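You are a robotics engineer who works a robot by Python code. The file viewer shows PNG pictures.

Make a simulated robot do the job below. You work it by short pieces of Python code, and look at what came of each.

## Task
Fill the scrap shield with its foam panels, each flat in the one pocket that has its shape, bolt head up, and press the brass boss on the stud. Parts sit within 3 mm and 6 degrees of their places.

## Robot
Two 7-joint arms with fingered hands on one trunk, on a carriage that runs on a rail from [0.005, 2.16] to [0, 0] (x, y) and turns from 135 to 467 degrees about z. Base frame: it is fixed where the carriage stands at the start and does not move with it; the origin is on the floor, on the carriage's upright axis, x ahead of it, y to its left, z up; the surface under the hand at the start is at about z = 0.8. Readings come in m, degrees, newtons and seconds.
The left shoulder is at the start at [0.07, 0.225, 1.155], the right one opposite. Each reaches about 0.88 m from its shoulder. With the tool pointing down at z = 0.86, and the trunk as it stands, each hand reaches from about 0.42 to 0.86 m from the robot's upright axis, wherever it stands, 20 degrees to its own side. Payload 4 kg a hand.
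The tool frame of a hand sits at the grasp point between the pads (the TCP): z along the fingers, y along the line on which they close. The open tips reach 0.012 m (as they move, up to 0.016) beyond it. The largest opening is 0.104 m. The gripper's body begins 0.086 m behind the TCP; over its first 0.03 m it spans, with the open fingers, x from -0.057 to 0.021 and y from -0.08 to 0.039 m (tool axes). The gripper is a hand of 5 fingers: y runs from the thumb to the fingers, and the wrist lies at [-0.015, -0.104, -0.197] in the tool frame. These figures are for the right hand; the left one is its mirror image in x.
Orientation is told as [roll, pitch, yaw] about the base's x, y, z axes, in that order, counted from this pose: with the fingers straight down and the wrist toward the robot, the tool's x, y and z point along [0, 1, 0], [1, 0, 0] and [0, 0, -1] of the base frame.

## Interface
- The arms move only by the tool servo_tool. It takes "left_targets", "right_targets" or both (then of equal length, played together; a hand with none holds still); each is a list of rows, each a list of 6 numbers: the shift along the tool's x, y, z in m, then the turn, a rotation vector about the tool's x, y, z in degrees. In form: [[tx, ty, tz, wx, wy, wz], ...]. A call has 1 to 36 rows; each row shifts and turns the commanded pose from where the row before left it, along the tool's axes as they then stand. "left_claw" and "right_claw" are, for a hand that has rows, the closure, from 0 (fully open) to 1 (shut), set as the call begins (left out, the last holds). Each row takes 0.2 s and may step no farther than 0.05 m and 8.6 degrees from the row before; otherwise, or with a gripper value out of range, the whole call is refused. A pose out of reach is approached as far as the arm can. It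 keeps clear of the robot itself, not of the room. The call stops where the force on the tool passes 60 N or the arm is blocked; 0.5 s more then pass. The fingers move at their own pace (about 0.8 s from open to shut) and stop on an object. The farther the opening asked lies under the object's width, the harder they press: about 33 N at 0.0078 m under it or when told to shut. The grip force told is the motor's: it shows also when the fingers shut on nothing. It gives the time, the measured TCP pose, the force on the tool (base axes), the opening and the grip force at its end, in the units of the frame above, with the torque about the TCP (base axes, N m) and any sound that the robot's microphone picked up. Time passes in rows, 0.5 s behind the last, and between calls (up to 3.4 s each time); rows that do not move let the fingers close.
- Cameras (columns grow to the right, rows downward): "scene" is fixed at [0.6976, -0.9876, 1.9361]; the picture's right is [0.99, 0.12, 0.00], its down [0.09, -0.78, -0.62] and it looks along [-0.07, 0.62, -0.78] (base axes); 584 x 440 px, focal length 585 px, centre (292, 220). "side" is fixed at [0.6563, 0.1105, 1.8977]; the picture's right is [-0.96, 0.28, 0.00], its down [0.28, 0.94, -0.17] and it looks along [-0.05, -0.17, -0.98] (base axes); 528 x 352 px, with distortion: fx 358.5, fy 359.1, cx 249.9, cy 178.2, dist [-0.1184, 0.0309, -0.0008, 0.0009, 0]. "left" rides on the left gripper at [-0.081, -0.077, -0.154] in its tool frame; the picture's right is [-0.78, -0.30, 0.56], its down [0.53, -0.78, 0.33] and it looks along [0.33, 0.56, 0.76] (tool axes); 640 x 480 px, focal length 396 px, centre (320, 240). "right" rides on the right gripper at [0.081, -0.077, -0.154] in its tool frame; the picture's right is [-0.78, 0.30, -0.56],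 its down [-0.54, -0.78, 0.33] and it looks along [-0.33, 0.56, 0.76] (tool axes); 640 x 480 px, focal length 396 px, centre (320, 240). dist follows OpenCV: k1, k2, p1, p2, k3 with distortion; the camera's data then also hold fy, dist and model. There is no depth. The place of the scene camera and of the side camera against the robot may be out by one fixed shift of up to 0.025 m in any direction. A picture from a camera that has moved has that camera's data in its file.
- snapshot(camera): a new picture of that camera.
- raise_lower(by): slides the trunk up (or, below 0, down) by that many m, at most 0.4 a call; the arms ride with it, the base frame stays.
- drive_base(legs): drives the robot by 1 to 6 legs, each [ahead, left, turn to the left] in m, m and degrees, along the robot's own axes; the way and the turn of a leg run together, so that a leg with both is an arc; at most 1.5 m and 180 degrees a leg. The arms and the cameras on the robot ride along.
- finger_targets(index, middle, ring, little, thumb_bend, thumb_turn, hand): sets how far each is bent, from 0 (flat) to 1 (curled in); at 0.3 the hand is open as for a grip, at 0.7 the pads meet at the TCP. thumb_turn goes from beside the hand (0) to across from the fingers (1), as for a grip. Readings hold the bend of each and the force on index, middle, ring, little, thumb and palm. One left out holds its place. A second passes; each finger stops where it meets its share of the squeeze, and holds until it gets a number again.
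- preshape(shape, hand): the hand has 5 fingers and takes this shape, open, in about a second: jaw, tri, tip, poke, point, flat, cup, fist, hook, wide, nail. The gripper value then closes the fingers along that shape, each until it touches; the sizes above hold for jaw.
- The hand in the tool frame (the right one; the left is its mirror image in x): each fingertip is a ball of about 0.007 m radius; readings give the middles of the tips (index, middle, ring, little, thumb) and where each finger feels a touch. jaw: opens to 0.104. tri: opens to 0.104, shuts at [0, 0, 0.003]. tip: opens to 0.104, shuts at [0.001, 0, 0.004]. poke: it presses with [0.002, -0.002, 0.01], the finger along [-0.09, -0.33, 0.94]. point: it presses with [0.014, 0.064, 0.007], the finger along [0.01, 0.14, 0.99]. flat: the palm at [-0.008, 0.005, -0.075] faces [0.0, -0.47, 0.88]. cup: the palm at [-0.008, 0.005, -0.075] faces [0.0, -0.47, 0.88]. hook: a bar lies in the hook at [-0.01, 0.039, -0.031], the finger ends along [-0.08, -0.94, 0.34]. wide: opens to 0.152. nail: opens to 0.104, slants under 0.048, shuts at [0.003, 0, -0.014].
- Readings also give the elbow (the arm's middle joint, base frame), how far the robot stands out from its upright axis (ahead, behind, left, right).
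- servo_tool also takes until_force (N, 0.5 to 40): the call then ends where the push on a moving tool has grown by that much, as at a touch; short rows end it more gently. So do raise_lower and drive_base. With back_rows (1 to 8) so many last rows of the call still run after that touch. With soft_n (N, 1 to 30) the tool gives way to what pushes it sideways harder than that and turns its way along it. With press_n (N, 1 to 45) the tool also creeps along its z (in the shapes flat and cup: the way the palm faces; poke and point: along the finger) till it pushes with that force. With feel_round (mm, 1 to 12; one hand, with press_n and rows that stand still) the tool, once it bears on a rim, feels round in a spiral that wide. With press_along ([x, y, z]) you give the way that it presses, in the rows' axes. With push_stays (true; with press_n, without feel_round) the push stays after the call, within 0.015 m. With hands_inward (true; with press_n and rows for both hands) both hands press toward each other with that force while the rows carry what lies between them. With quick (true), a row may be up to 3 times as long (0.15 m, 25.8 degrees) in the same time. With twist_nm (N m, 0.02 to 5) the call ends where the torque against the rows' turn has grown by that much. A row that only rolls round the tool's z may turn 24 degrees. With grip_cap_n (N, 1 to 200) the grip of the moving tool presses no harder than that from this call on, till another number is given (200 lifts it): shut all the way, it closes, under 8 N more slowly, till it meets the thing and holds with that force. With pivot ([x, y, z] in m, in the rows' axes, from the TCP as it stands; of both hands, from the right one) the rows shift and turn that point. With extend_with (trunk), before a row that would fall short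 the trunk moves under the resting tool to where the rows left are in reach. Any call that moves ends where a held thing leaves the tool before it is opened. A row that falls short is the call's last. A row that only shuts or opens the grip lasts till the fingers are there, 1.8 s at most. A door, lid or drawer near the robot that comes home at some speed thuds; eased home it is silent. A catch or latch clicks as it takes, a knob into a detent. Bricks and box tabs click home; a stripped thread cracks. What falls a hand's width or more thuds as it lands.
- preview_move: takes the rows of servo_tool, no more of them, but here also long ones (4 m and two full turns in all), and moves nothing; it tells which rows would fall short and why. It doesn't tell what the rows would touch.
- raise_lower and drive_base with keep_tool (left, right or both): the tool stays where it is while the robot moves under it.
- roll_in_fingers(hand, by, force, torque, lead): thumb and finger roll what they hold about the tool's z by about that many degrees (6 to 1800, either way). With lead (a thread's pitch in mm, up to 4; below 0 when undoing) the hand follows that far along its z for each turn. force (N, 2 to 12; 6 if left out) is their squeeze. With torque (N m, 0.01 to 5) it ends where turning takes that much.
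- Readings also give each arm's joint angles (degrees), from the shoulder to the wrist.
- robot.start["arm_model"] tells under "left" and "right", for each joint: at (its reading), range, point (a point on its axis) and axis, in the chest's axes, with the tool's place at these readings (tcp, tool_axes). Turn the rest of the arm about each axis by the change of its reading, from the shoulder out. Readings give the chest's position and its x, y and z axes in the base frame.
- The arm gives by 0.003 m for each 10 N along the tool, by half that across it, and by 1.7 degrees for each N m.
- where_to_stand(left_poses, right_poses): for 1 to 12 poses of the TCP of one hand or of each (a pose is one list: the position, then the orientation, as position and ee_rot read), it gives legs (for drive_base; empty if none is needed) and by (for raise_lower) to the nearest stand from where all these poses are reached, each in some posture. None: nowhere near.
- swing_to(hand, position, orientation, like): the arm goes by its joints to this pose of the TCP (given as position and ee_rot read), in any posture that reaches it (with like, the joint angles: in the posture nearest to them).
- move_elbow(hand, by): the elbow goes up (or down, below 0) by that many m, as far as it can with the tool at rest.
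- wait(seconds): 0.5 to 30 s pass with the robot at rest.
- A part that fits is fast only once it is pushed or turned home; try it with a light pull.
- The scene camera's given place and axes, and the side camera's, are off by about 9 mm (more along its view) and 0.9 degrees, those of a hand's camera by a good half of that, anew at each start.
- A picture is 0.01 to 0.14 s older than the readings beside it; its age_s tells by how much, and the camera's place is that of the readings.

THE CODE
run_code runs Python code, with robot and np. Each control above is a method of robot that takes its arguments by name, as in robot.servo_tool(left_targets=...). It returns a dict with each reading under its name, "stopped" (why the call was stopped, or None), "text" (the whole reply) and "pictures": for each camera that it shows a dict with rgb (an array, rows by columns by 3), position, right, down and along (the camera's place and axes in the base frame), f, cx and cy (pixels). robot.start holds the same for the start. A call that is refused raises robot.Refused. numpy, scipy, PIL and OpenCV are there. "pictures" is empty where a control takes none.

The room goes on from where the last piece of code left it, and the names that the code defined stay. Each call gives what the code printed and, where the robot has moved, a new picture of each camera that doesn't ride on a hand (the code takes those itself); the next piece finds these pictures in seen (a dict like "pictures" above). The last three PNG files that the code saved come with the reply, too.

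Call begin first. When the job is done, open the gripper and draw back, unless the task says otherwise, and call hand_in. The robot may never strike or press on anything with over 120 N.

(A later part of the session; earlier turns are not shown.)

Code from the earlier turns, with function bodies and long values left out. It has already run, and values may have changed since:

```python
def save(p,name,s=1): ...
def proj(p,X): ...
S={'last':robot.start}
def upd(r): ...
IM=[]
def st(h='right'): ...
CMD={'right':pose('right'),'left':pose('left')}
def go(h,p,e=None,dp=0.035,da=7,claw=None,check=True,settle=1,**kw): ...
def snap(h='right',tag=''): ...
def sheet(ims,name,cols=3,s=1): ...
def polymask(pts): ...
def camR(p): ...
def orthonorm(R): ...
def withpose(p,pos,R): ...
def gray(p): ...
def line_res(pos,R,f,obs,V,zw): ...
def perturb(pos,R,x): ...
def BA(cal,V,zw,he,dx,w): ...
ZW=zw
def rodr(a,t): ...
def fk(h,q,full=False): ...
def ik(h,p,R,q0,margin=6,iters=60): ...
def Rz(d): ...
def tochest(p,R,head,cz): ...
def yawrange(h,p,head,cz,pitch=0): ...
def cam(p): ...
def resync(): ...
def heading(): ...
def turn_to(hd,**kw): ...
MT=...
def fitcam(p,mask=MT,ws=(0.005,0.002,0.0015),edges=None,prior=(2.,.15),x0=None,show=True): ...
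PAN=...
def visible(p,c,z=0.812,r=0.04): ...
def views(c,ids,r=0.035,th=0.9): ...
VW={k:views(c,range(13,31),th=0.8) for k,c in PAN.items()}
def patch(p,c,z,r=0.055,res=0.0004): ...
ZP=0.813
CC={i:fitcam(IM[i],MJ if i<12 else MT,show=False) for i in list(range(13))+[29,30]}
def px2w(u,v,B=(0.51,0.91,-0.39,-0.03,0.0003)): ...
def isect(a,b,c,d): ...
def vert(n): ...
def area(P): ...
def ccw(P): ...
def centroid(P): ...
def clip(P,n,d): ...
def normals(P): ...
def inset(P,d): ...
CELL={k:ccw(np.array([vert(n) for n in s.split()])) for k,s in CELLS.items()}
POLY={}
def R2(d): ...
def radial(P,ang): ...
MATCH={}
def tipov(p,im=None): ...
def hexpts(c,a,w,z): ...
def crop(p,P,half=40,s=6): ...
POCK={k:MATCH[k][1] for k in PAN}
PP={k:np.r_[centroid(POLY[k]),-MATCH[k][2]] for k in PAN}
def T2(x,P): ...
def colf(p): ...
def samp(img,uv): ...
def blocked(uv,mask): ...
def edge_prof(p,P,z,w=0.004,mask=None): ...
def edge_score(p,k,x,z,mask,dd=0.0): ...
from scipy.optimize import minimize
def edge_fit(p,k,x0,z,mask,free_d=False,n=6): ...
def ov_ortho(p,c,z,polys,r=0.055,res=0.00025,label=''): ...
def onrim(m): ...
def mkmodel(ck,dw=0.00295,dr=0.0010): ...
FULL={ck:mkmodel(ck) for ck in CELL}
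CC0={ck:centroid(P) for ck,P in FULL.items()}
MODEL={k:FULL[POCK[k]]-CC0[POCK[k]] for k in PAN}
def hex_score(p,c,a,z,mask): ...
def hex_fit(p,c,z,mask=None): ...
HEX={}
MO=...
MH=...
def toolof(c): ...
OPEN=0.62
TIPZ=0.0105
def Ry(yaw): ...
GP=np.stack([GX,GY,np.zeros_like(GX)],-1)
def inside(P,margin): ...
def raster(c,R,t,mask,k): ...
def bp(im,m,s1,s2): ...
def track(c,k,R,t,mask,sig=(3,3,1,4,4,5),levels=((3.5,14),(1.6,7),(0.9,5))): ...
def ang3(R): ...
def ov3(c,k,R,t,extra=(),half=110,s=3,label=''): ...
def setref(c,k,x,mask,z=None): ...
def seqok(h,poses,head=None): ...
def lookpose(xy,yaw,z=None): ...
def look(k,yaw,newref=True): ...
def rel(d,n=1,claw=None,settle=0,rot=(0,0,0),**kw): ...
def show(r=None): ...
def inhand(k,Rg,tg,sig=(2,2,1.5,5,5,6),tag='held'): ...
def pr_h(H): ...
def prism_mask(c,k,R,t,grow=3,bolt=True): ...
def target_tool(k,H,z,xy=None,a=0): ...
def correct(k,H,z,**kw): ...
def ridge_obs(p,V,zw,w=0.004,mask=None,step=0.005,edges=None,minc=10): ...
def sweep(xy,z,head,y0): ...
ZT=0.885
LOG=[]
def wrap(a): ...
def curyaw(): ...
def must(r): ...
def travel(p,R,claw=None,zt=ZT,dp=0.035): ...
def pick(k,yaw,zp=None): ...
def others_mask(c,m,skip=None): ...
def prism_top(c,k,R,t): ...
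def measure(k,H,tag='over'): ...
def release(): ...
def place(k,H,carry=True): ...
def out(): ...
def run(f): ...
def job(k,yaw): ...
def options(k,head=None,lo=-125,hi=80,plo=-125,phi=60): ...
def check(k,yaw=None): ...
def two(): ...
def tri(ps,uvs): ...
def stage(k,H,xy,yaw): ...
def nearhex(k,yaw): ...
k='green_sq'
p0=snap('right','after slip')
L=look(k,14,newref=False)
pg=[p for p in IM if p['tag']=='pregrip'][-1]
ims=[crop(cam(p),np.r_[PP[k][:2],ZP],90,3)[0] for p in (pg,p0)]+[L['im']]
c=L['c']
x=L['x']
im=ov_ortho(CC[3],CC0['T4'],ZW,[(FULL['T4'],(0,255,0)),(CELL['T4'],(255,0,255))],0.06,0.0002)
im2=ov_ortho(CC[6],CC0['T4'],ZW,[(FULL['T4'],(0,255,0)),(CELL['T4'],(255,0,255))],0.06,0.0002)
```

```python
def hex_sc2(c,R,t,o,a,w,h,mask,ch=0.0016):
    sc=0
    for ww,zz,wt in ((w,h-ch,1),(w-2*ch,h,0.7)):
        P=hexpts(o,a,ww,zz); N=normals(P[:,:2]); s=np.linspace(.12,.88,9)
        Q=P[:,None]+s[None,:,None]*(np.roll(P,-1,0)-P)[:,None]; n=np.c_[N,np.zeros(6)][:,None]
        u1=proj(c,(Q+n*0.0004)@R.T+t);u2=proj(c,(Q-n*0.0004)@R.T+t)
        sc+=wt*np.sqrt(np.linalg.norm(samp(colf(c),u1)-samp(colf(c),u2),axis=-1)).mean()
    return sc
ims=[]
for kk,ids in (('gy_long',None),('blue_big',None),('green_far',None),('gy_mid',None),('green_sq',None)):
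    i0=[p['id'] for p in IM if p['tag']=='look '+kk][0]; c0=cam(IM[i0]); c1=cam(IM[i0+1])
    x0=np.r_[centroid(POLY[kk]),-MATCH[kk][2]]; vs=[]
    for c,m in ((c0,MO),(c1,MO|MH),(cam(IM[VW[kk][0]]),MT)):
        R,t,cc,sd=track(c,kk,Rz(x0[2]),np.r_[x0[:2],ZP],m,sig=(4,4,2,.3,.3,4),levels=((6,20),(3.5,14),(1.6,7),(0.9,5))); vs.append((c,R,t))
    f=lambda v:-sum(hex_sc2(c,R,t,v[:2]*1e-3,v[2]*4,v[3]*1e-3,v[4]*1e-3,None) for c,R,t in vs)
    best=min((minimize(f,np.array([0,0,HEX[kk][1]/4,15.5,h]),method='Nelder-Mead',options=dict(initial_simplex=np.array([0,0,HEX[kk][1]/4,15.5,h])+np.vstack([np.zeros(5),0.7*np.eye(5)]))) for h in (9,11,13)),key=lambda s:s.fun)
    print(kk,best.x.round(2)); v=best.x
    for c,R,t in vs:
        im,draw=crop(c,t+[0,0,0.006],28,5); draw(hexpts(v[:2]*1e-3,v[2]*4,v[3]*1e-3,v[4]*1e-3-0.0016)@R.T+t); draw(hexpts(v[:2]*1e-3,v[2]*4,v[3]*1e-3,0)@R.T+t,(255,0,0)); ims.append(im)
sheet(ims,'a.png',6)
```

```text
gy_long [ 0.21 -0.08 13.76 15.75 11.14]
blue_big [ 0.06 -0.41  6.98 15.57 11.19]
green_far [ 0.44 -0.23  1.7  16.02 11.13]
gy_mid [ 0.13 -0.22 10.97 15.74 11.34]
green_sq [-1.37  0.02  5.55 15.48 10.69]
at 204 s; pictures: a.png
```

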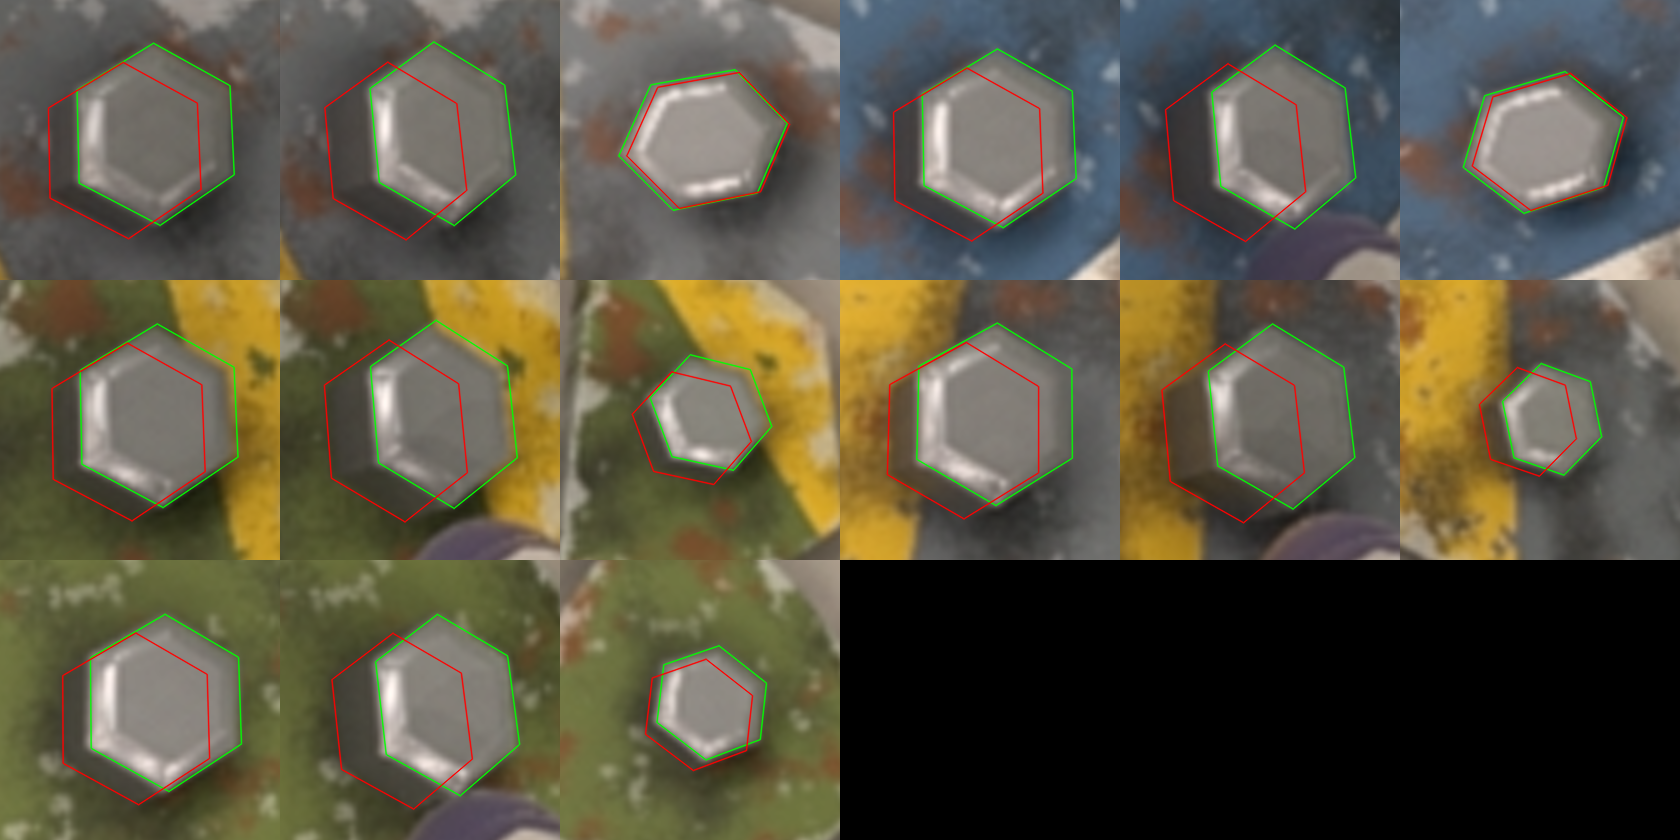

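```python
def hex_score(p,c,a,z,mask): return hex_sc2(p,np.eye(3),np.r_[c,z],np.zeros(2),a,0.0157,0.0112,None)
def pick(k,yaw,tol=0.0022):
    travel(lookpose(PP[k][:2],yaw),Ry(yaw),claw=OPEN)
    L=look(k,yaw); LOG.append(L['im'])
    if L['cc']<0.8 or np.linalg.norm(L['hc']-L['x'][:2])>tol or np.linalg.norm(L['x'][:2]-L['xt'][:2])>tol: raise RuntimeError('look doubtful')
    bo=np.r_[R2(-L['x'][2])@(L['hc']-L['x'][:2]),0]; HEX[k]=(bo[:2],(L['ha']-L['x'][2])%60)
    yaw=yaw+(L['ha']-yaw+30)%60-30; Rt=Ry(yaw)
    want=np.array([0.0005,-0.0015,0.0])
    must(go('right',np.r_[L['hc'],ZP+TIPZ+0.020]-Rt@want,Rt,dp=0.02,settle=1))
    must(rel([0,0,0],3,claw=0.74))
    c=cam(snap('right','hover')); R,t,cc,sd=track(c,k,Rz(PP[k][2]),np.r_[PP[k][:2],ZP],MO|MH,sig=(3,3,1,1,1,5)); tp,Rt=toolof(c); tg=Rt.T@(t+R@bo-tp)
    d=tg-want-[0,0,0.0109]; print('hover',(tg*1e3).round(1),round(cc,2))
    if cc<0.8 or np.hypot(*d[:2])>0.004 or abs(d[2]-0.0196)>0.004: raise RuntimeError('hover doubtful')
    must(rel([d[0],d[1],0.008],2))
    r=rel([0,0,d[2]-0.008-0.0007],6,until_force=3.5,settle=1)
    if r['stopped']:
        print('touched on the way down'); rel([0,0,-0.0003],1)
    for it in range(3):
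        c=cam(snap('right','pregrip')); tp,Rt2=toolof(c); R2_,t2,cc,sd=track(c,k,R,t,MO|MH,sig=(3,3,2,1,1,5)); tg=Rt2.T@(t2+R2_@bo-tp); print('pregrip',(tg*1e3).round(1),round(cc,2),S['last']['right_finger forces'])
        if cc<0.75 or tg[2]>0.015: raise RuntimeError('pregrip doubtful')
        d=tg-want-[0,0,0.0107]
        if it==2 or (abs(d[0])<0.0009 and abs(d[1])<0.0016 and d[2]<0.0006): break
        r=rel([0.8*d[0],0.6*d[1],max(d[2],-0.0005)],1,settle=2,until_force=3.5)
    must(rel([0,0,0],1,claw=1.0,grip_cap_n=10)); r=must(rel([0,0,0],3)); show()
    if not(0.0105<r['right_opening']<0.0175 and r['right_grip_force']>6): raise RuntimeError('grip doubtful')
    must(rel([0,0,-0.004],4)); show()
    must(rel([0,0,-0.020],4,settle=2))
    H=inhand(k,Rt2.T@R2_,np.array([0.0003,-0.0024,tg[2]])-Rt2.T@R2_@bo); pr_h(H)
    if H['cc']<0.75 or abs(ang3(H['R'])[:2]).max()>6 or H['t'][2]<ZP+0.018 or H['tg'][2]>0.0128:
        LOG.append(ov3(H['c'],k,H['R'],H['t'])); S['H']=H; raise RuntimeError('hold doubtful')
    return H
def f(): S['H']=pick('green_sq',14); H=S['H']; LOG.append(ov3(H['c'],'green_sq',H['R'],H['t']))
run(f)
```

```text
look green_sq moved [ 0.5 -1.4] 0.2 cc 0.99 | edge-tex [ 0.  -0.1 -0.2] 4.88 | hex-edge [ 0.5 -1.1] hexang 15.1 was 14.0
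hover [ 1.  -0.4 31.3] 0.99
pregrip [ 1.  -2.1 10.1] 0.98 [0.0, 0.0, 0.1, 0.0, 0.0, 0.0]
t 212.6 [0.533, 0.263, 0.8245] [0.0, 0.2, 15.0] F [-0.3, 0.3, 0.5] open 0.0113 grip 10.6 ff [9.4, 0.0, 0.1, 0.0, 9.6, 0.0] tips [0.0018, 0.0117, 0.0044] [0.0004, -0.0162, 0.0033] None
t 213.8 [0.5346, 0.2649, 0.8292] [0.0, 0.1, 15.0] F [-0.2, -0.3, -0.3] open 0.0106 grip 9.7 ff [9.2, 0.0, 0.0, 0.0, 8.0, 0.0] tips [0.0018, 0.0117, 0.0044] [0.0004, -0.0162, 0.0033] None
held t [ 2.44 -2.74 11.57] world [0.5316 0.2655 0.8378] [ -3.92   1.27 112.  ] cc 0.94 sd [0.05 0.02 0.08 0.1  0.09 0.04]
t 215.1 right [0.5347, 0.2631, 0.8485] [0.0, 0.1, 15.0] F [-0.2, 0.0, -0.5] open 0.0106 grip 10.0 J [69.2, 35.9, -82.3, 105.0, -144.2, 92.2, -86.8]
at 215 s; pictures: scene, side, a.png
```

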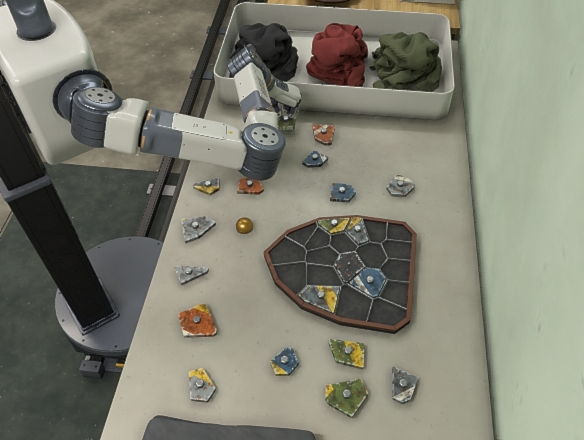

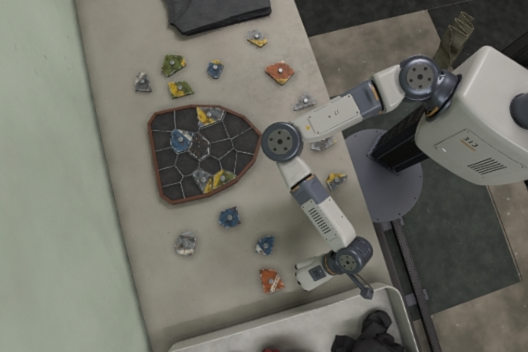

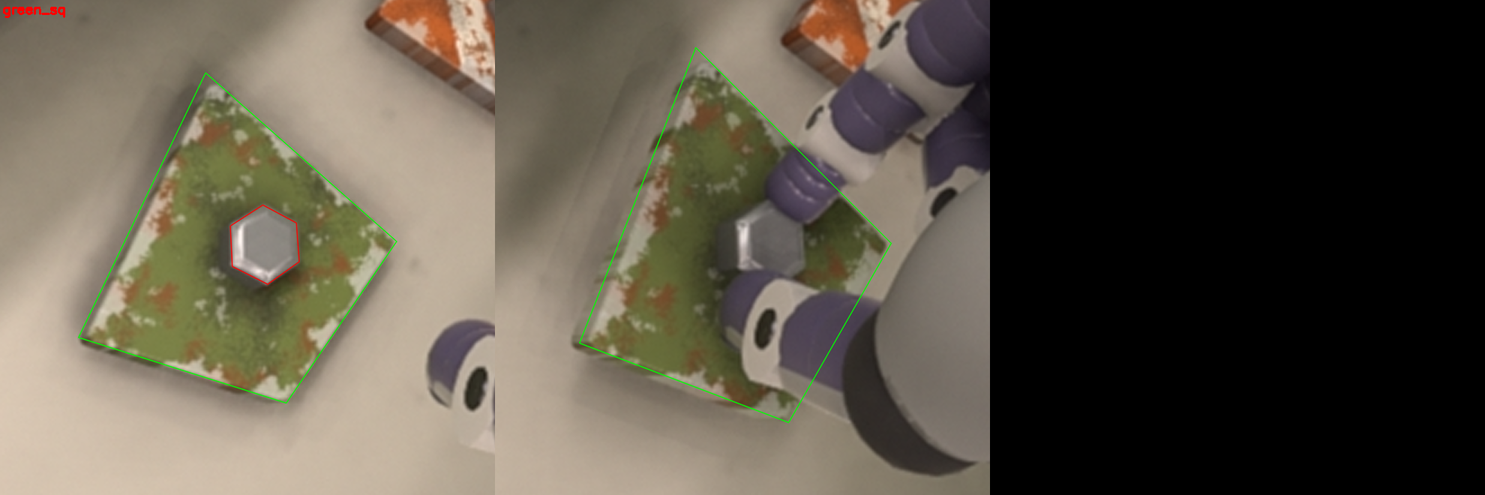

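```python
H=S['H']; k='green_sq'
r=rel([0,0,0.016],4); r=rel([0,0,0.013],13,until_force=3); show()
H=inhand(k,H['Rg'],H['tg']); pr_h(H)
must(rel([0,0,0],1,claw=0.76)); must(rel([0,0,0],2)); show()
r=rel([0,0,-0.002],1); 
r=rel([0,0,0.006],12,until_force=2.5); show()
c=cam(snap('right','touch')); tp,Rt=toolof(c); R,t,cc,sd=track(c,k,Rz(112),np.r_[H['t'][:2],ZP],MO|MH,sig=(3,3,2,1,1,5)); bo=np.r_[HEX[k][0],0]; print(Rt.T@(t+R@bo-tp)*1e3,ang3(R),cc)
save(ov3(c,k,R,t),'a.png')
```

```text
resync [0.0002 0.0003 0.0056] stopped in row 12 (right hand): the force on the tool changed by as much as was asked; the commanded pose now lies on the row's line, as far along as the tool got
t 219.3 [0.5345, 0.2633, 0.8244] [0.0, 0.2, 15.1] F [-0.1, 0.4, 1.6] open 0.0106 grip 10.0 ff [9.9, 0.1, 0.1, 0.1, 10.1, 0.0] tips [0.0018, 0.0117, 0.0044] [0.0004, -0.0162, 0.0033] stopped in row 12 (right hand): the force on the tool changed by as much as was asked; the commanded pose now lies on the row's line, as far along as the tool got
held t [ 2.58 -3.18 11.09] world [0.5293 0.2652 0.8129] [-3.0000e-02  4.6000e-01  1.1166e+02] cc 0.98 sd [0.04 0.02 0.07 0.07 0.07 0.03]
t 221.2 [0.5347, 0.2634, 0.824] [0.0, 0.1, 15.0] F [-0.1, 1.2, 0.1] open 0.0245 grip 0.1 ff [0.1, 0.0, 0.1, 0.0, 0.1, 0.0] tips [0.0003, 0.0202, 0.0029] [0.0002, -0.0197, 0.0036] None
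  resync [0.0006 0.0004 0.0022] stopped in row 10 (right hand): the force on the tool changed by as much as was asked; the commanded pose now lies on the row's line, as far along as the tool got
t 224.3 [0.5351, 0.2637, 0.8226] [0.0, 0.2, 15.0] F [-0.2, -0.4, -0.9] open 0.0257 grip 0.0 ff [0.0, 0.0, 0.1, 0.0, 0.0, 0.1] tips [0.0002, 0.0185, 0.0042] [0.0002, -0.0197, 0.0036] stopped in row 10 (right hand): the force on the tool changed by as much as was asked; the commanded pose now lies on the row's line, as far along as the tool got
[ 1.51379538 -3.57197231  9.27531073] [  0.63066893   0.77703116 111.50214515] 0.9821858461271591
at 224 s; pictures: scene, side, a.png
```

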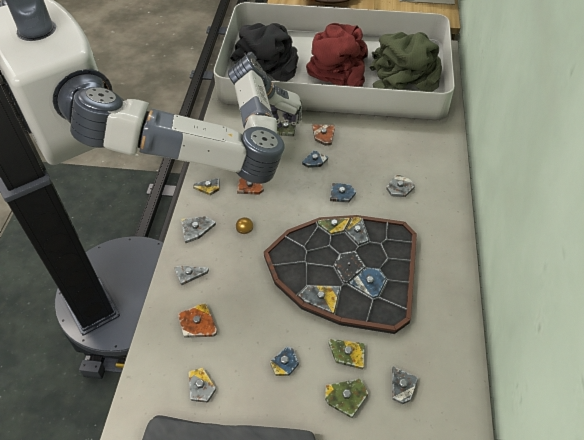

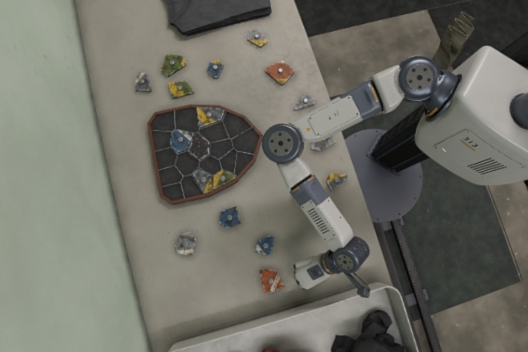

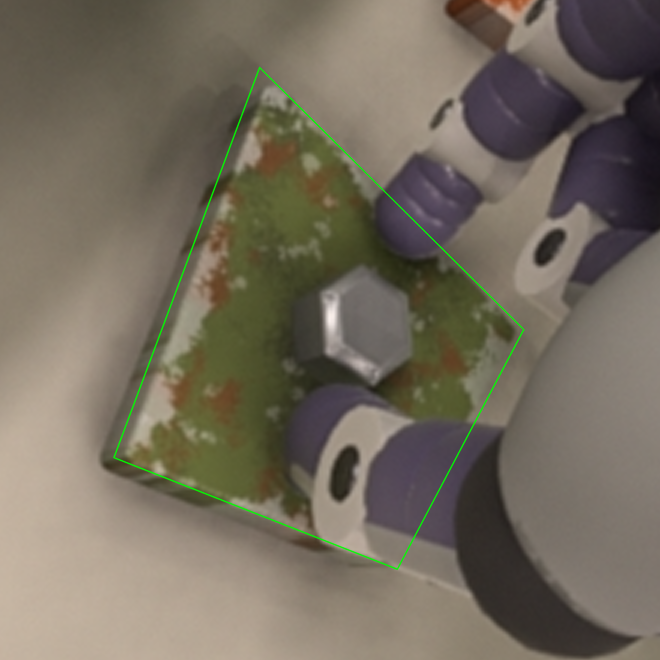

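```python
rel([0,0,-0.0015],1); rel([0.0009,-0.001,0],1,settle=1); r=rel([0,0,0.005],10,until_force=2.5); show()
must(rel([0,0,0],1,claw=1.0,grip_cap_n=10)); r=must(rel([0,0,0],3)); show()
H=inhand(k,Rt.T@R,np.array([0.0015,-0.003,0.0095])); pr_h(H)
must(rel([0,0,-0.004],4)); show()
H=inhand(k,H['Rg'],H['tg']); pr_h(H)
must(rel([0,0,-0.006],2)); upd(robot.wait(seconds=5)); show()
H=inhand(k,H['Rg'],H['tg']); pr_h(H); save(ov3(H['c'],k,H['R'],H['t']),'a.png')
```

```text
resync [-0.0002  0.0001  0.0046] stopped in row 7 (right hand): the force on the tool changed by as much as was asked; the commanded pose now lies on the row's line, as far along as the tool got
t 227.3 [0.5337, 0.2644, 0.8237] [0.0, 0.1, 15.0] F [0.5, 0.0, 1.0] open 0.0235 grip 0.1 ff [1.4, 0.0, 0.0, 0.1, 0.1, 0.0] tips [0.0003, 0.0187, 0.0039] [0.0002, -0.0197, 0.0036] stopped in row 7 (right hand): the force on the tool changed by as much as was asked; the commanded pose now lies on the row's line, as far along as the tool got
t 229.4 [0.5335, 0.2643, 0.8237] [0.0, 0.1, 15.0] F [-0.8, 0.6, 2.6] open 0.0107 grip 9.6 ff [11.5, 0.0, 0.0, 0.0, 10.0, 0.0] tips [0.0015, 0.0115, 0.0034] [-0.0004, -0.0158, 0.0031] None
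held t [ 1.46 -3.06 10.05] world [0.53   0.2645 0.8136] [  0.31   0.56 112.78] cc 0.98 sd [0.05 0.02 0.08 0.08 0.08 0.03]
t 230.7 [0.5339, 0.2632, 0.8284] [0.0, 0.1, 15.0] F [0.0, 0.6, -0.5] open 0.0107 grip 9.4 ff [9.9, 0.0, 0.0, 0.1, 9.5, 0.1] tips [0.0015, 0.0115, 0.0034] [-0.0004, -0.0158, 0.0031] None
held t [ 1.39 -2.83 10.42] world [0.5299 0.2653 0.817 ] [ -0.2    1.31 112.8 ] cc 0.98 sd [0.05 0.02 0.08 0.09 0.08 0.03]
t 236.5 [0.5319, 0.2639, 0.8318] [0.0, 0.1, 15.0] F [-0.3, -0.4, 0.0] open 0.0144 grip 4.6 ff [5.2, 0.0, 0.0, 0.1, 4.6, 0.0] tips [0.0015, 0.0115, 0.0034] [-0.0004, -0.0158, 0.0031] None
held t [ 1.09 -3.02  9.81] world [0.5291 0.2634 0.8231] [  0.51   2.24 113.98] cc 0.97 sd [0.05 0.02 0.09 0.1  0.08 0.03]
at 237 s; pictures: scene, side, a.png
```

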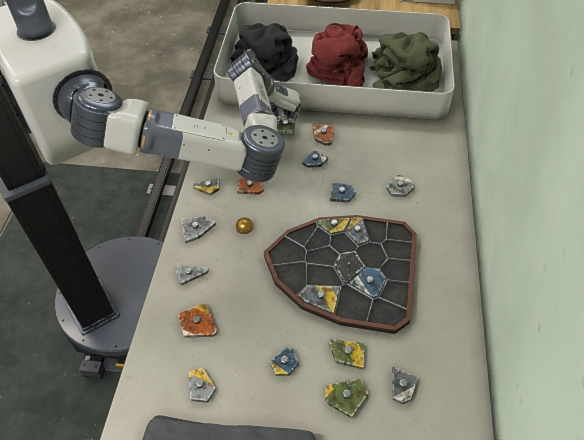

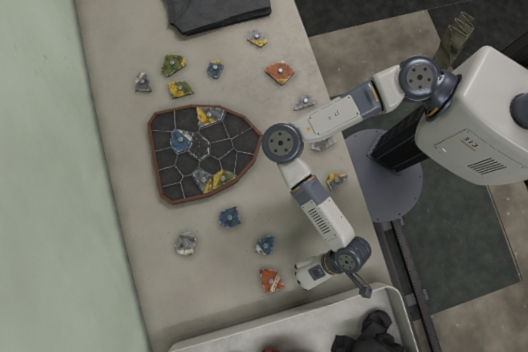

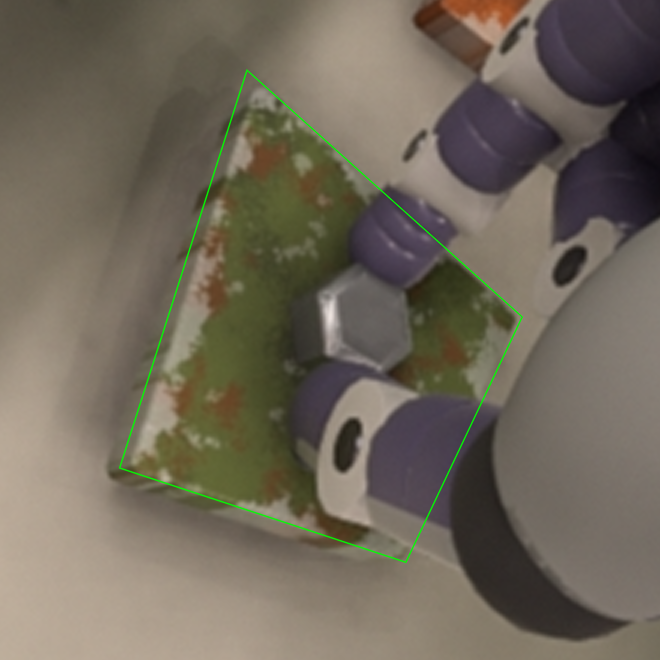

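```python
must(rel([0,0,-0.015],3,grip_cap_n=5,settle=2)); show(); H=inhand(k,H['Rg'],H['tg']); pr_h(H)
must(go('right',[0.55,0.18,ZT],None,dp=0.015)); show(); H=inhand(k,H['Rg'],H['tg']); pr_h(H); S['H']=H
```

```text
t 237.6 [0.5326, 0.2627, 0.8484] [0.0, 0.1, 15.0] F [-0.1, 0.4, -0.8] open 0.0115 grip 3.2 ff [3.5, 0.0, 0.0, 0.1, 3.3, 0.0] tips [0.0005, 0.0128, 0.0043] [0.001, -0.0161, 0.0025] None
held t [ 1.82 -2.58 10.55] world [0.531  0.2637 0.8391] [  0.31   1.18 111.96] cc 0.93 sd [0.06 0.03 0.1  0.1  0.1  0.04]
t 239.4 [0.5488, 0.1789, 0.8858] [0.0, 0.1, 15.1] F [0.2, 0.0, 0.6] open 0.0115 grip 2.7 ff [3.4, 0.0, 0.1, 0.1, 3.3, 0.0] tips [0.0005, 0.0128, 0.0043] [0.001, -0.0161, 0.0025] None
held t [ 1.76 -2.49 10.68] world [0.545  0.1814 0.8742] [  0.34   1.24 112.14] cc 0.85 sd [0.07 0.03 0.12 0.12 0.11 0.05]
at 239 s; pictures: scene, side
```

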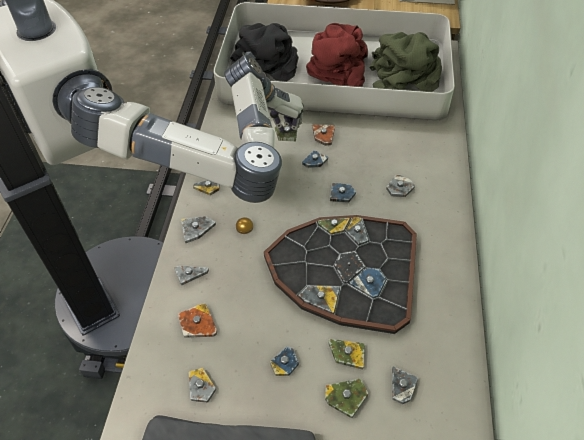

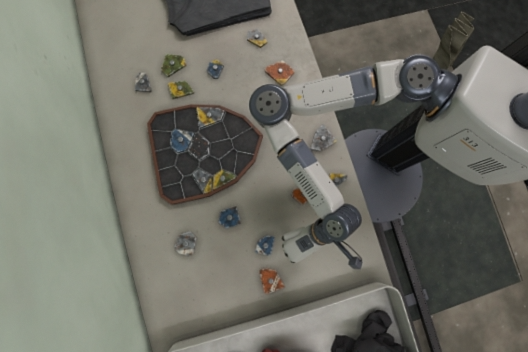

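```python
if H['cc']>0.8 and H['tg'][2]<0.0112 and abs(ang3(H['R'])[:2]).max()<5: run(lambda:place(k,H))
else: print('hold not steady')
```

```text
cam fit 88 (17, 17, 0.007104912191221745) dpos [-0.  -1.3  0.2] drot [-0.04  0.    0.01]
   over off pocket mm [-0.1  -2.05] z 0.8403 ang [-0.24 -1.02 -3.62] cc 0.83 tg [ 2.2 -2.2 12. ]
cam fit 89 (18, 18, 0.26842158173562924) dpos [ 1.3 -0.3 -0.6] drot [-0.01 -0.06 -0.  ]
   over off pocket mm [0.62 0.31] z 0.8407 ang [-0.19 -0.07  0.21] cc 0.84 tg [ 2.2 -2.2 12.1]
cam fit 90 (17, 17, 0.07375591803421883) dpos [-0.4 -0.5  0.3] drot [-0.02  0.02  0.  ]
   over off pocket mm [-0.32  0.85] z 0.8378 ang [-1.6   1.38  3.85] cc 0.86 tg [ 1.6 -2.6 11.9]
cam fit 91 (18, 18, 0.15801209102297967) dpos [ 1.1 -0.5 -0.5] drot [-0.02 -0.05 -0.01]
   over off pocket mm [ 0.01 -0.4 ] z 0.8396 ang [ 0.01 -0.04 -0.01] cc 0.85 tg [ 1.6 -2.6 11.9]
  resync [-0.0001 -0.0004  0.0041] stopped in row 18 (right hand): the force on the tool changed by as much as was asked; the commanded pose now lies on the row's line, as far along as the tool got
cam fit 92 (12, 12, 0.057846903612393016) dpos [ 0.6 -0.8 -0.2] drot [-0.02 -0.02  0.  ]
   down off pocket mm [-0.1  -0.29] z 0.824 ang [-0.21 -0.17 -0.97] cc 0.87 tg [ 1.9 -2.6 12. ]
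cam fit 93 (41, 39, 0.34238321592157667) dpos [-0.2 -0.8 -0.2] drot [-0.02 -0.   -0.03]
CHECK green_sq [-0.1   0.06 -0.13] [-0.89  0.08 -0.72] 0.89
t 255.8 right [0.8146, -0.2689, 0.8894] [-0.1, -0.1, -97.6] F [0.8, 0.0, -0.2] open 0.0372 grip 0.0 J [70.0, 67.1, -69.5, 48.9, -129.9, 104.2, -64.0]
at 256 s; pictures: scene, side, a.png
```

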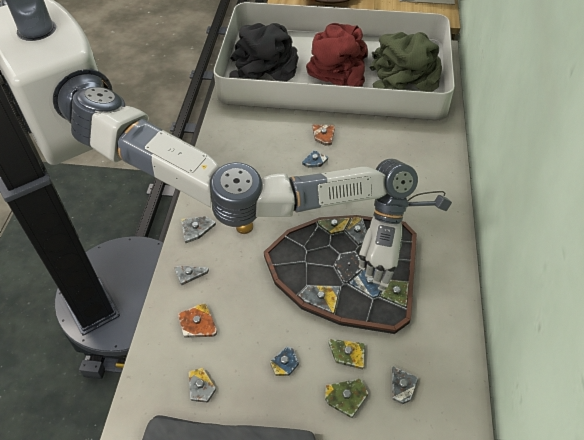

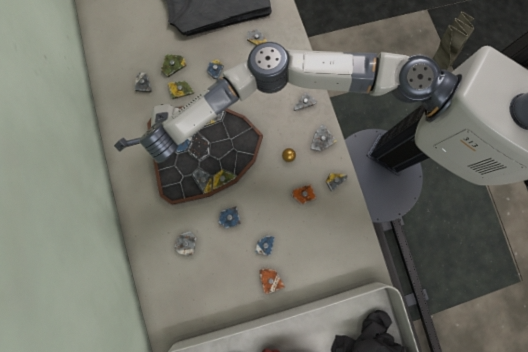

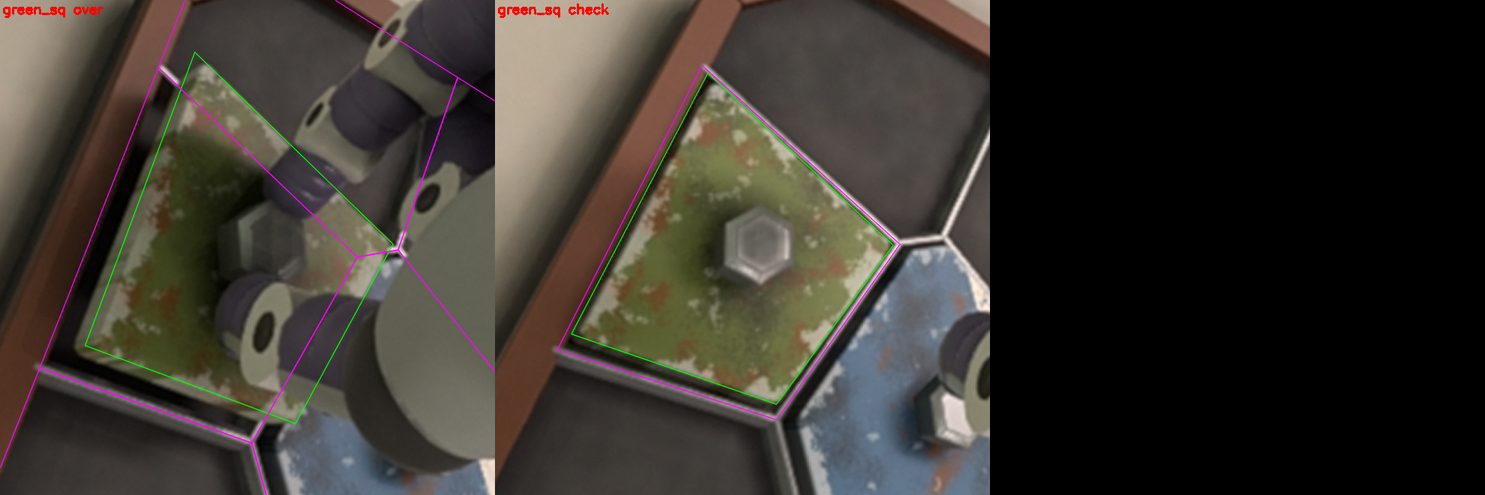

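```python
CAP=5
def pick(k,yaw,tol=0.0026):
    travel(lookpose(PP[k][:2],yaw),Ry(yaw),claw=OPEN)
    L=look(k,yaw); LOG.append(L['im']); S['L']=L
    if L['cc']<0.75 or np.linalg.norm(L['hc']-L['x'][:2])>tol or np.linalg.norm(L['x'][:2]-L['xt'][:2])>tol: raise RuntimeError('look doubtful')
    ep=[None if e is None else round(1e3*e[0][e[1].mean(0).argmax()],1).item() for e in edge_prof(L['c'],T2(L['x'],MODEL[k]),ZP,0.0028,MO)]; print('edges',ep)
    return grab(k,yaw,L)
def grab(k,yaw,L):
    bo=np.r_[R2(-L['x'][2])@(L['hc']-L['x'][:2]),0]; HEX[k]=(bo[:2],(L['ha']-L['x'][2])%60)
    yaw=yaw+(L['ha']-yaw+30)%60-30; Rt=Ry(yaw)
    want=np.array([0.0002,-0.001,0.0])
    must(go('right',np.r_[L['hc'],ZP+TIPZ+0.020]-Rt@want,Rt,dp=0.02,settle=1))
    must(rel([0,0,0],3,claw=0.76))
    c=cam(snap('right','hover')); R,t,cc,sd=track(c,k,Rz(PP[k][2]),np.r_[PP[k][:2],ZP],MO|MH,sig=(3,3,1,1,1,5)); tp,Rt=toolof(c); tg=Rt.T@(t+R@bo-tp)
    d=tg-want-[0,0,0.0109]; print('hover',(tg*1e3).round(1),round(cc,2))
    if cc<0.75 or np.hypot(*d[:2])>0.004 or abs(d[2]-0.0196)>0.004: raise RuntimeError('hover doubtful')
    must(rel([d[0],d[1],0.007],2)); must(rel([0,0,d[2]-0.007-0.004],3,settle=1))
    for it in range(3):
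        c=cam(snap('right','pregrip')); tp,Rt2=toolof(c); R2_,t2,cc,sd=track(c,k,R,t,MO|MH,sig=(3,3,2,1,1,5)); tg=Rt2.T@(t2+R2_@bo-tp); print('pre',(tg*1e3).round(1),round(cc,2))
        if cc<0.7: raise RuntimeError('pregrip doubtful')
        d=tg-want
        if it==2 or (abs(d[0])<0.0008 and abs(d[1])<0.0015): break
        must(rel([0.8*d[0],0.6*d[1],0],1,settle=2))
    dz=tg[2]-0.0105+0.005; r=rel([0,0,dz],int(dz/0.0007),until_force=2.5)
    c=cam(snap('right','touch')); tp,Rt2=toolof(c); R2_,t2,cc,sd=track(c,k,R,t,MO|MH,sig=(3,3,2,2,2,5)); tg=Rt2.T@(t2+R2_@bo-tp); print('touch',(tg*1e3).round(1),ang3(R2_).round(1),round(cc,2),S['last']['right_finger forces'],bool(r['stopped']))
    if tg[2]>0.0128 or tg[2]<0.008: raise RuntimeError('touch doubtful')
    must(rel([0,0,0],1,claw=1.0,grip_cap_n=CAP)); r=must(rel([0,0,0],3)); show()
    if not(0.0105<r['right_opening']<0.0175 and r['right_grip_force']>2.5): raise RuntimeError('grip doubtful')
    must(rel([0,0,-0.004],3)); must(rel([0,0,-0.020],4,settle=2)); show()
    H=inhand(k,Rt2.T@R2_,np.array([tg[0],-0.0015,tg[2]])-Rt2.T@R2_@bo); pr_h(H); S['H']=H
    if H['cc']<0.7 or abs(ang3(H['R'])[:2]).max()>5 or H['t'][2]<ZP+0.018 or H['tg'][2]>tg[2]+0.0015:
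        LOG.append(ov3(H['c'],k,H['R'],H['t'])); raise RuntimeError('hold doubtful')
    return H
must(go('right',np.r_[CMD['right'][0][:2],0.91])); must(go('right',[0.68,-0.08,0.91],Ry(-20)))
k='orange_white'
def f():
    H=pick(k,37.5); upd(robot.wait(seconds=3)); show(); H=inhand(k,H['Rg'],H['tg']); pr_h(H); S['H']=H; LOG.append(ov3(H['c'],k,H['R'],H['t']))
run(f)
```

```text
look orange_white moved [-0.2 -0.6] 0.1 cc 0.98 | edge-tex [ 0.2 -0.2 -0.2] 5.39 | hex-edge [0.5 1. ] hexang 36.0 was 37.3
edges [0.1, -2.0, -2.5, 0.1, -1.6, -0.0]
hover [-1.2 -0.2 30.6] 1.0
pre [ 1.2 -1.2 12.9] 1.0
pre [ 0.6 -0.3 12.9] 0.99
  resync [-0.001   0.0001  0.0027] stopped in row 10 (right hand): the force on the tool changed by as much as was asked; the commanded pose now lies on the row's line, as far along as the tool got
touch [-0.3 -1.2  9.4] [ -0.    0.  -73.3] 0.99 [0.1, 0.1, 0.0, 0.1, 0.0, 0.0] True
t 272.9 [0.6425, 0.2508, 0.8235] [0.3, 0.0, 36.1] F [-0.7, 0.0, 0.6] open 0.0141 grip 5.1 ff [5.4, 0.1, 0.0, 0.0, 5.1, 0.0] tips [0.0002, 0.014, 0.0057] [-0.0002, -0.0146, 0.0029] None
t 275.1 [0.6418, 0.2521, 0.8467] [0.3, 0.1, 36.1] F [-0.6, -0.4, -0.2] open 0.0141 grip 5.2 ff [5.2, 0.0, 0.0, 0.1, 5.1, 0.0] tips [0.0002, 0.014, 0.0057] [-0.0002, -0.0146, 0.0029] None
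held t [-0.69 -2.07  9.68] world [0.6389 0.2497 0.8371] [ -0.46  -0.37 -73.72] cc 0.99 sd [0.03 0.   0.05 0.05 0.04 0.02]
t 278.1 [0.6419, 0.2521, 0.8466] [0.3, 0.1, 36.1] F [0.2, 0.0, -0.3] open 0.0141 grip 4.9 ff [5.2, 0.0, 0.1, 0.0, 5.1, 0.0] tips [0.0002, 0.014, 0.0057] [-0.0002, -0.0146, 0.0029] None
held t [-0.69 -2.06  9.68] world [0.639  0.2498 0.837 ] [ -0.46  -0.4  -73.74] cc 0.99 sd [0.03 0.   0.05 0.05 0.04 0.02]
t 278.1 right [0.6419, 0.2521, 0.8466] [0.3, 0.1, 36.1] F [0.2, 0.0, -0.3] open 0.0141 grip 4.9 J [67.8, 45.1, -76.4, 92.3, -135.8, 65.8, -122.4]
at 278 s; pictures: scene, side, a.png
```

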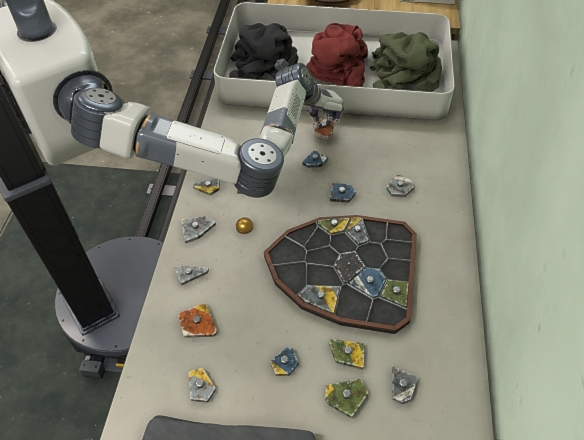

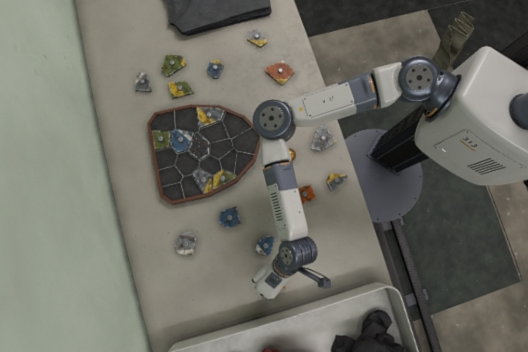

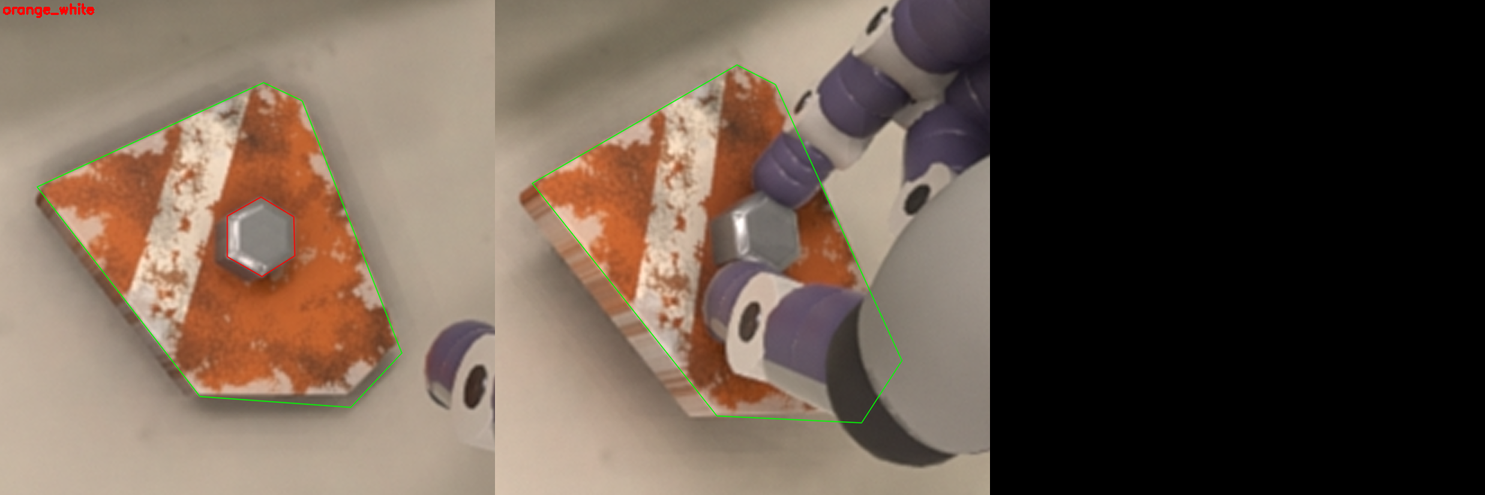

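```python
MASKP={k:mkmodel(POCK[k],0.00295,0.0040 if k in('orange_white','green_sq','green_big') else 0.0018)-CC0[POCK[k]] for k in PAN}
def raster(c,R,t,mask,k):
    uv=proj(c,GP@R.T+t); im=samp(colf(c),uv)
    v=R.T@(c['position']-t); sh=-v[:2]/v[2]*0.0115
    s=np.clip((GP[...,:2]@sh)/max(sh@sh,1e-12),0,1); bolt=np.linalg.norm(GP[...,:2]-s[...,None]*sh,axis=-1)<0.0115
    return im,inside(MASKP[k],0.0005)&~bolt&~blocked(uv,mask)
def f():
    stage(k,S['H'],(0.59,0.035),36+20)
run(f); print(options(k))
```

```text
held t [-0.76 -2.01  9.74] world [0.5889 0.0352 0.8247] [-2.000e-02 -2.100e-01 -5.382e+01] cc 0.99 sd [0.03 0.01 0.05 0.05 0.05 0.02]
  resync [-0.0013  0.001   0.0064] stopped in row 11 (right hand): the force on the tool changed by as much as was asked; the commanded pose now lies on the row's line, as far along as the tool got
held t [-0.72 -2.13  9.68] world [0.5894 0.0361 0.8139] [  0.13   0.   -53.74] cc 0.99 sd [0.03 0.01 0.05 0.05 0.05 0.02]
staged orange_white [ 5.8900e-01  3.6000e-02 -5.3738e+01] hex 55.5
t 288.1 right [0.59, 0.0367, 0.8537] [0.2, -0.2, 56.0] F [-0.3, 0.6, -0.2] open 0.0258 grip 0.0 J [57.8, 86.2, -75.7, 120.2, -118.8, 41.6, -150.2]
[(-125, -71, ' row 1, 2, 3, 4, 5, 6, 7, 8, 9, 10 (row 1: joint 7 at its end '), (-65, -11, 'OK'), (-5, 49, ' row 9, 10, 11, 12 (row 9: joint 7 at its end (1 is at the sho')]
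at 288 s; pictures: scene, side
```

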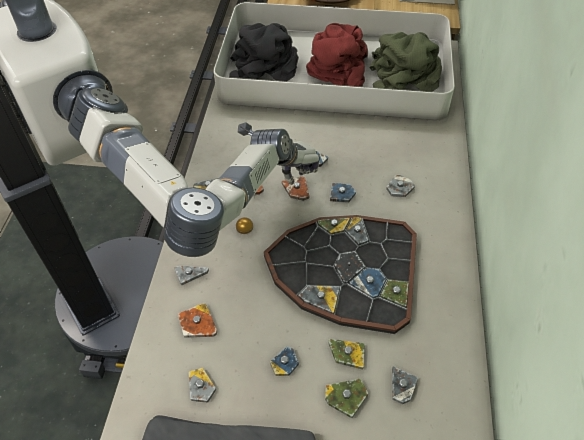

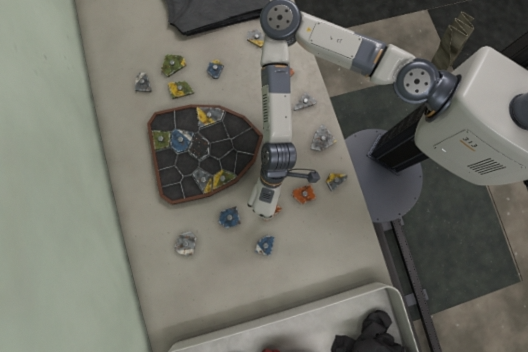

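```python
run(lambda:job('orange_white',-64.5))
must(go('right',[0.68,-0.1,0.90],Ry(-20)))
for k in ('blue_white','grey_hex','blue_mid','orange_sm'): print(k,POCK[k],PP[k][:2].round(3),round(wrap(-PP[k][2])),round((HEX[k][1]+PP[k][2])%60),options(k))
```

```text
look orange_white moved [-1.4  0.6] -0.2 cc 0.99 | edge-tex [0.3 0.5 0.1] 5.35 | hex-edge [-0.4  0.5] hexang 54.4 was 55.3
edges [0.1, -1.9, -2.5, 0.1, -0.1, -0.0]
hover [ 1.  -2.3 30.3] 0.99
pre [-0.4 -1.8 15.1] 0.99
  resync [ 0.0012 -0.002   0.0056] stopped in row 10 (right hand): the force on the tool changed by as much as was asked; the commanded pose now lies on the row's line, as far along as the tool got
touch [ 0.9 -2.2  9.9] [ -0.1  -0.1 -53.8] 0.98 [0.3, 0.0, 0.0, 0.0, 0.0, 0.0] True
t 304.2 [0.5897, 0.0361, 0.8242] [0.0, 0.1, -65.5] F [0.0, 0.1, 0.9] open 0.0126 grip 5.0 ff [5.4, 0.0, 0.0, 0.1, 5.1, 0.0] tips [0.001, 0.0125, 0.0039] [0.0003, -0.0146, 0.0035] None
t 306.4 [0.5894, 0.0374, 0.8471] [0.0, 0.1, -65.5] F [-0.2, 1.0, -0.7] open 0.0125 grip 4.8 ff [5.0, 0.1, 0.1, 0.0, 5.0, 0.0] tips [0.0001, 0.0131, 0.0034] [0.0003, -0.0146, 0.0035] None
held t [ 1.31 -0.97 10.13] world [0.5899 0.0386 0.8373] [ -0.07   0.17 -53.59] cc 0.99 sd [0.01 0.03 0.04 0.05 0.04 0.02]
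cam fit 108 (59, 58, 0.32705053436393683) dpos [ 0.8 -0.2 -0.7] drot [-0.   -0.01  0.01]
   over off pocket mm [-2.98  0.86] z 0.8418 ang [ 0.16 -2.21 -2.16] cc 0.98 tg [ 2.2 -1.1 10.7]
cam fit 109 (69, 61, 0.33377704970173805) dpos [ 1.   0.4 -0.7] drot [ 0.02 -0.02  0.05]
   over off pocket mm [0.79 0.34] z 0.8399 ang [-0.19  0.02  0.45] cc 0.98 tg [ 2.1 -1.  10.8]
cam fit 110 (65, 64, 0.35060382593659123) dpos [ 0.5  0.8 -1.6] drot [ 0.03 -0.01  0.01]
   over off pocket mm [ 0.15 -0.72] z 0.8378 ang [-0.29  0.01 -0.05] cc 0.98 tg [ 2.1 -1.  10.8]
cam fit 111 (70, 65, 0.2912435990633114) dpos [ 0.1  0.2 -1.2] drot [0.01 0.01 0.03]
   over off pocket mm [0.86 0.08] z 0.8394 ang [ 0.31  0.09 -0.1 ] cc 0.98 tg [ 2.1 -1.  10.8]
  resync [-0.0021  0.001   0.0042] stopped in row 18 (right hand): the force on the tool changed by as much as was asked; the commanded pose now lies on the row's line, as far along as the tool got
cam fit 112 (48, 46, 0.0626842645165892) dpos [ 0.4  0.5 -0.7] drot [ 0.01 -0.01  0.03]
   down off pocket mm [0.79 0.71] z 0.8247 ang [ 0.14  0.01 -0.09] cc 0.98 tg [ 2.1 -0.8 10.6]
cam fit 113 (60, 60, 0.26031988263945627) dpos [ 0.8  0.7 -0.6] drot [ 0.02 -0.03 -0.03]
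CHECK orange_white [0.73 0.5  0.76] [ 0.19 -0.1   0.04] 1.0
t 322.8 right [0.8335, -0.3552, 0.8895] [0.1, 0.0, -10.3] F [-0.5, 0.8, 0.3] open 0.0378 grip 0.1 J [99.4, 95.1, -110.2, 64.8, -103.2, 45.9, -151.1]
blue_white T1 [0.627 0.146] 117 15 [(-105, 13, 'OK')]
grey_hex M1 [0.857 0.074] 59 42 [(-78, -19, ' row 4, 5 (row 4: the arm is stretched; short by 0.056 m and 0'), (-18, 41, ' row 8, 9, 10 (row 8: joint 7 at its end (1 is at the shoulder')]
blue_mid T3 [0.708 0.034] 179 59 [(-121, 58, ' row 12, 13, 14, 15 (row 12: joint 7 at its end (1 is at the s'), (59, -122, ' row 3, 4, 5, 6, 7, 8, 9, 10, 11, 12, 13, 14 (row 3: joint 7 a')]
orange_sm T2 [0.466 0.03 ] 175 37 []
at 325 s; pictures: scene, side, a.png
```

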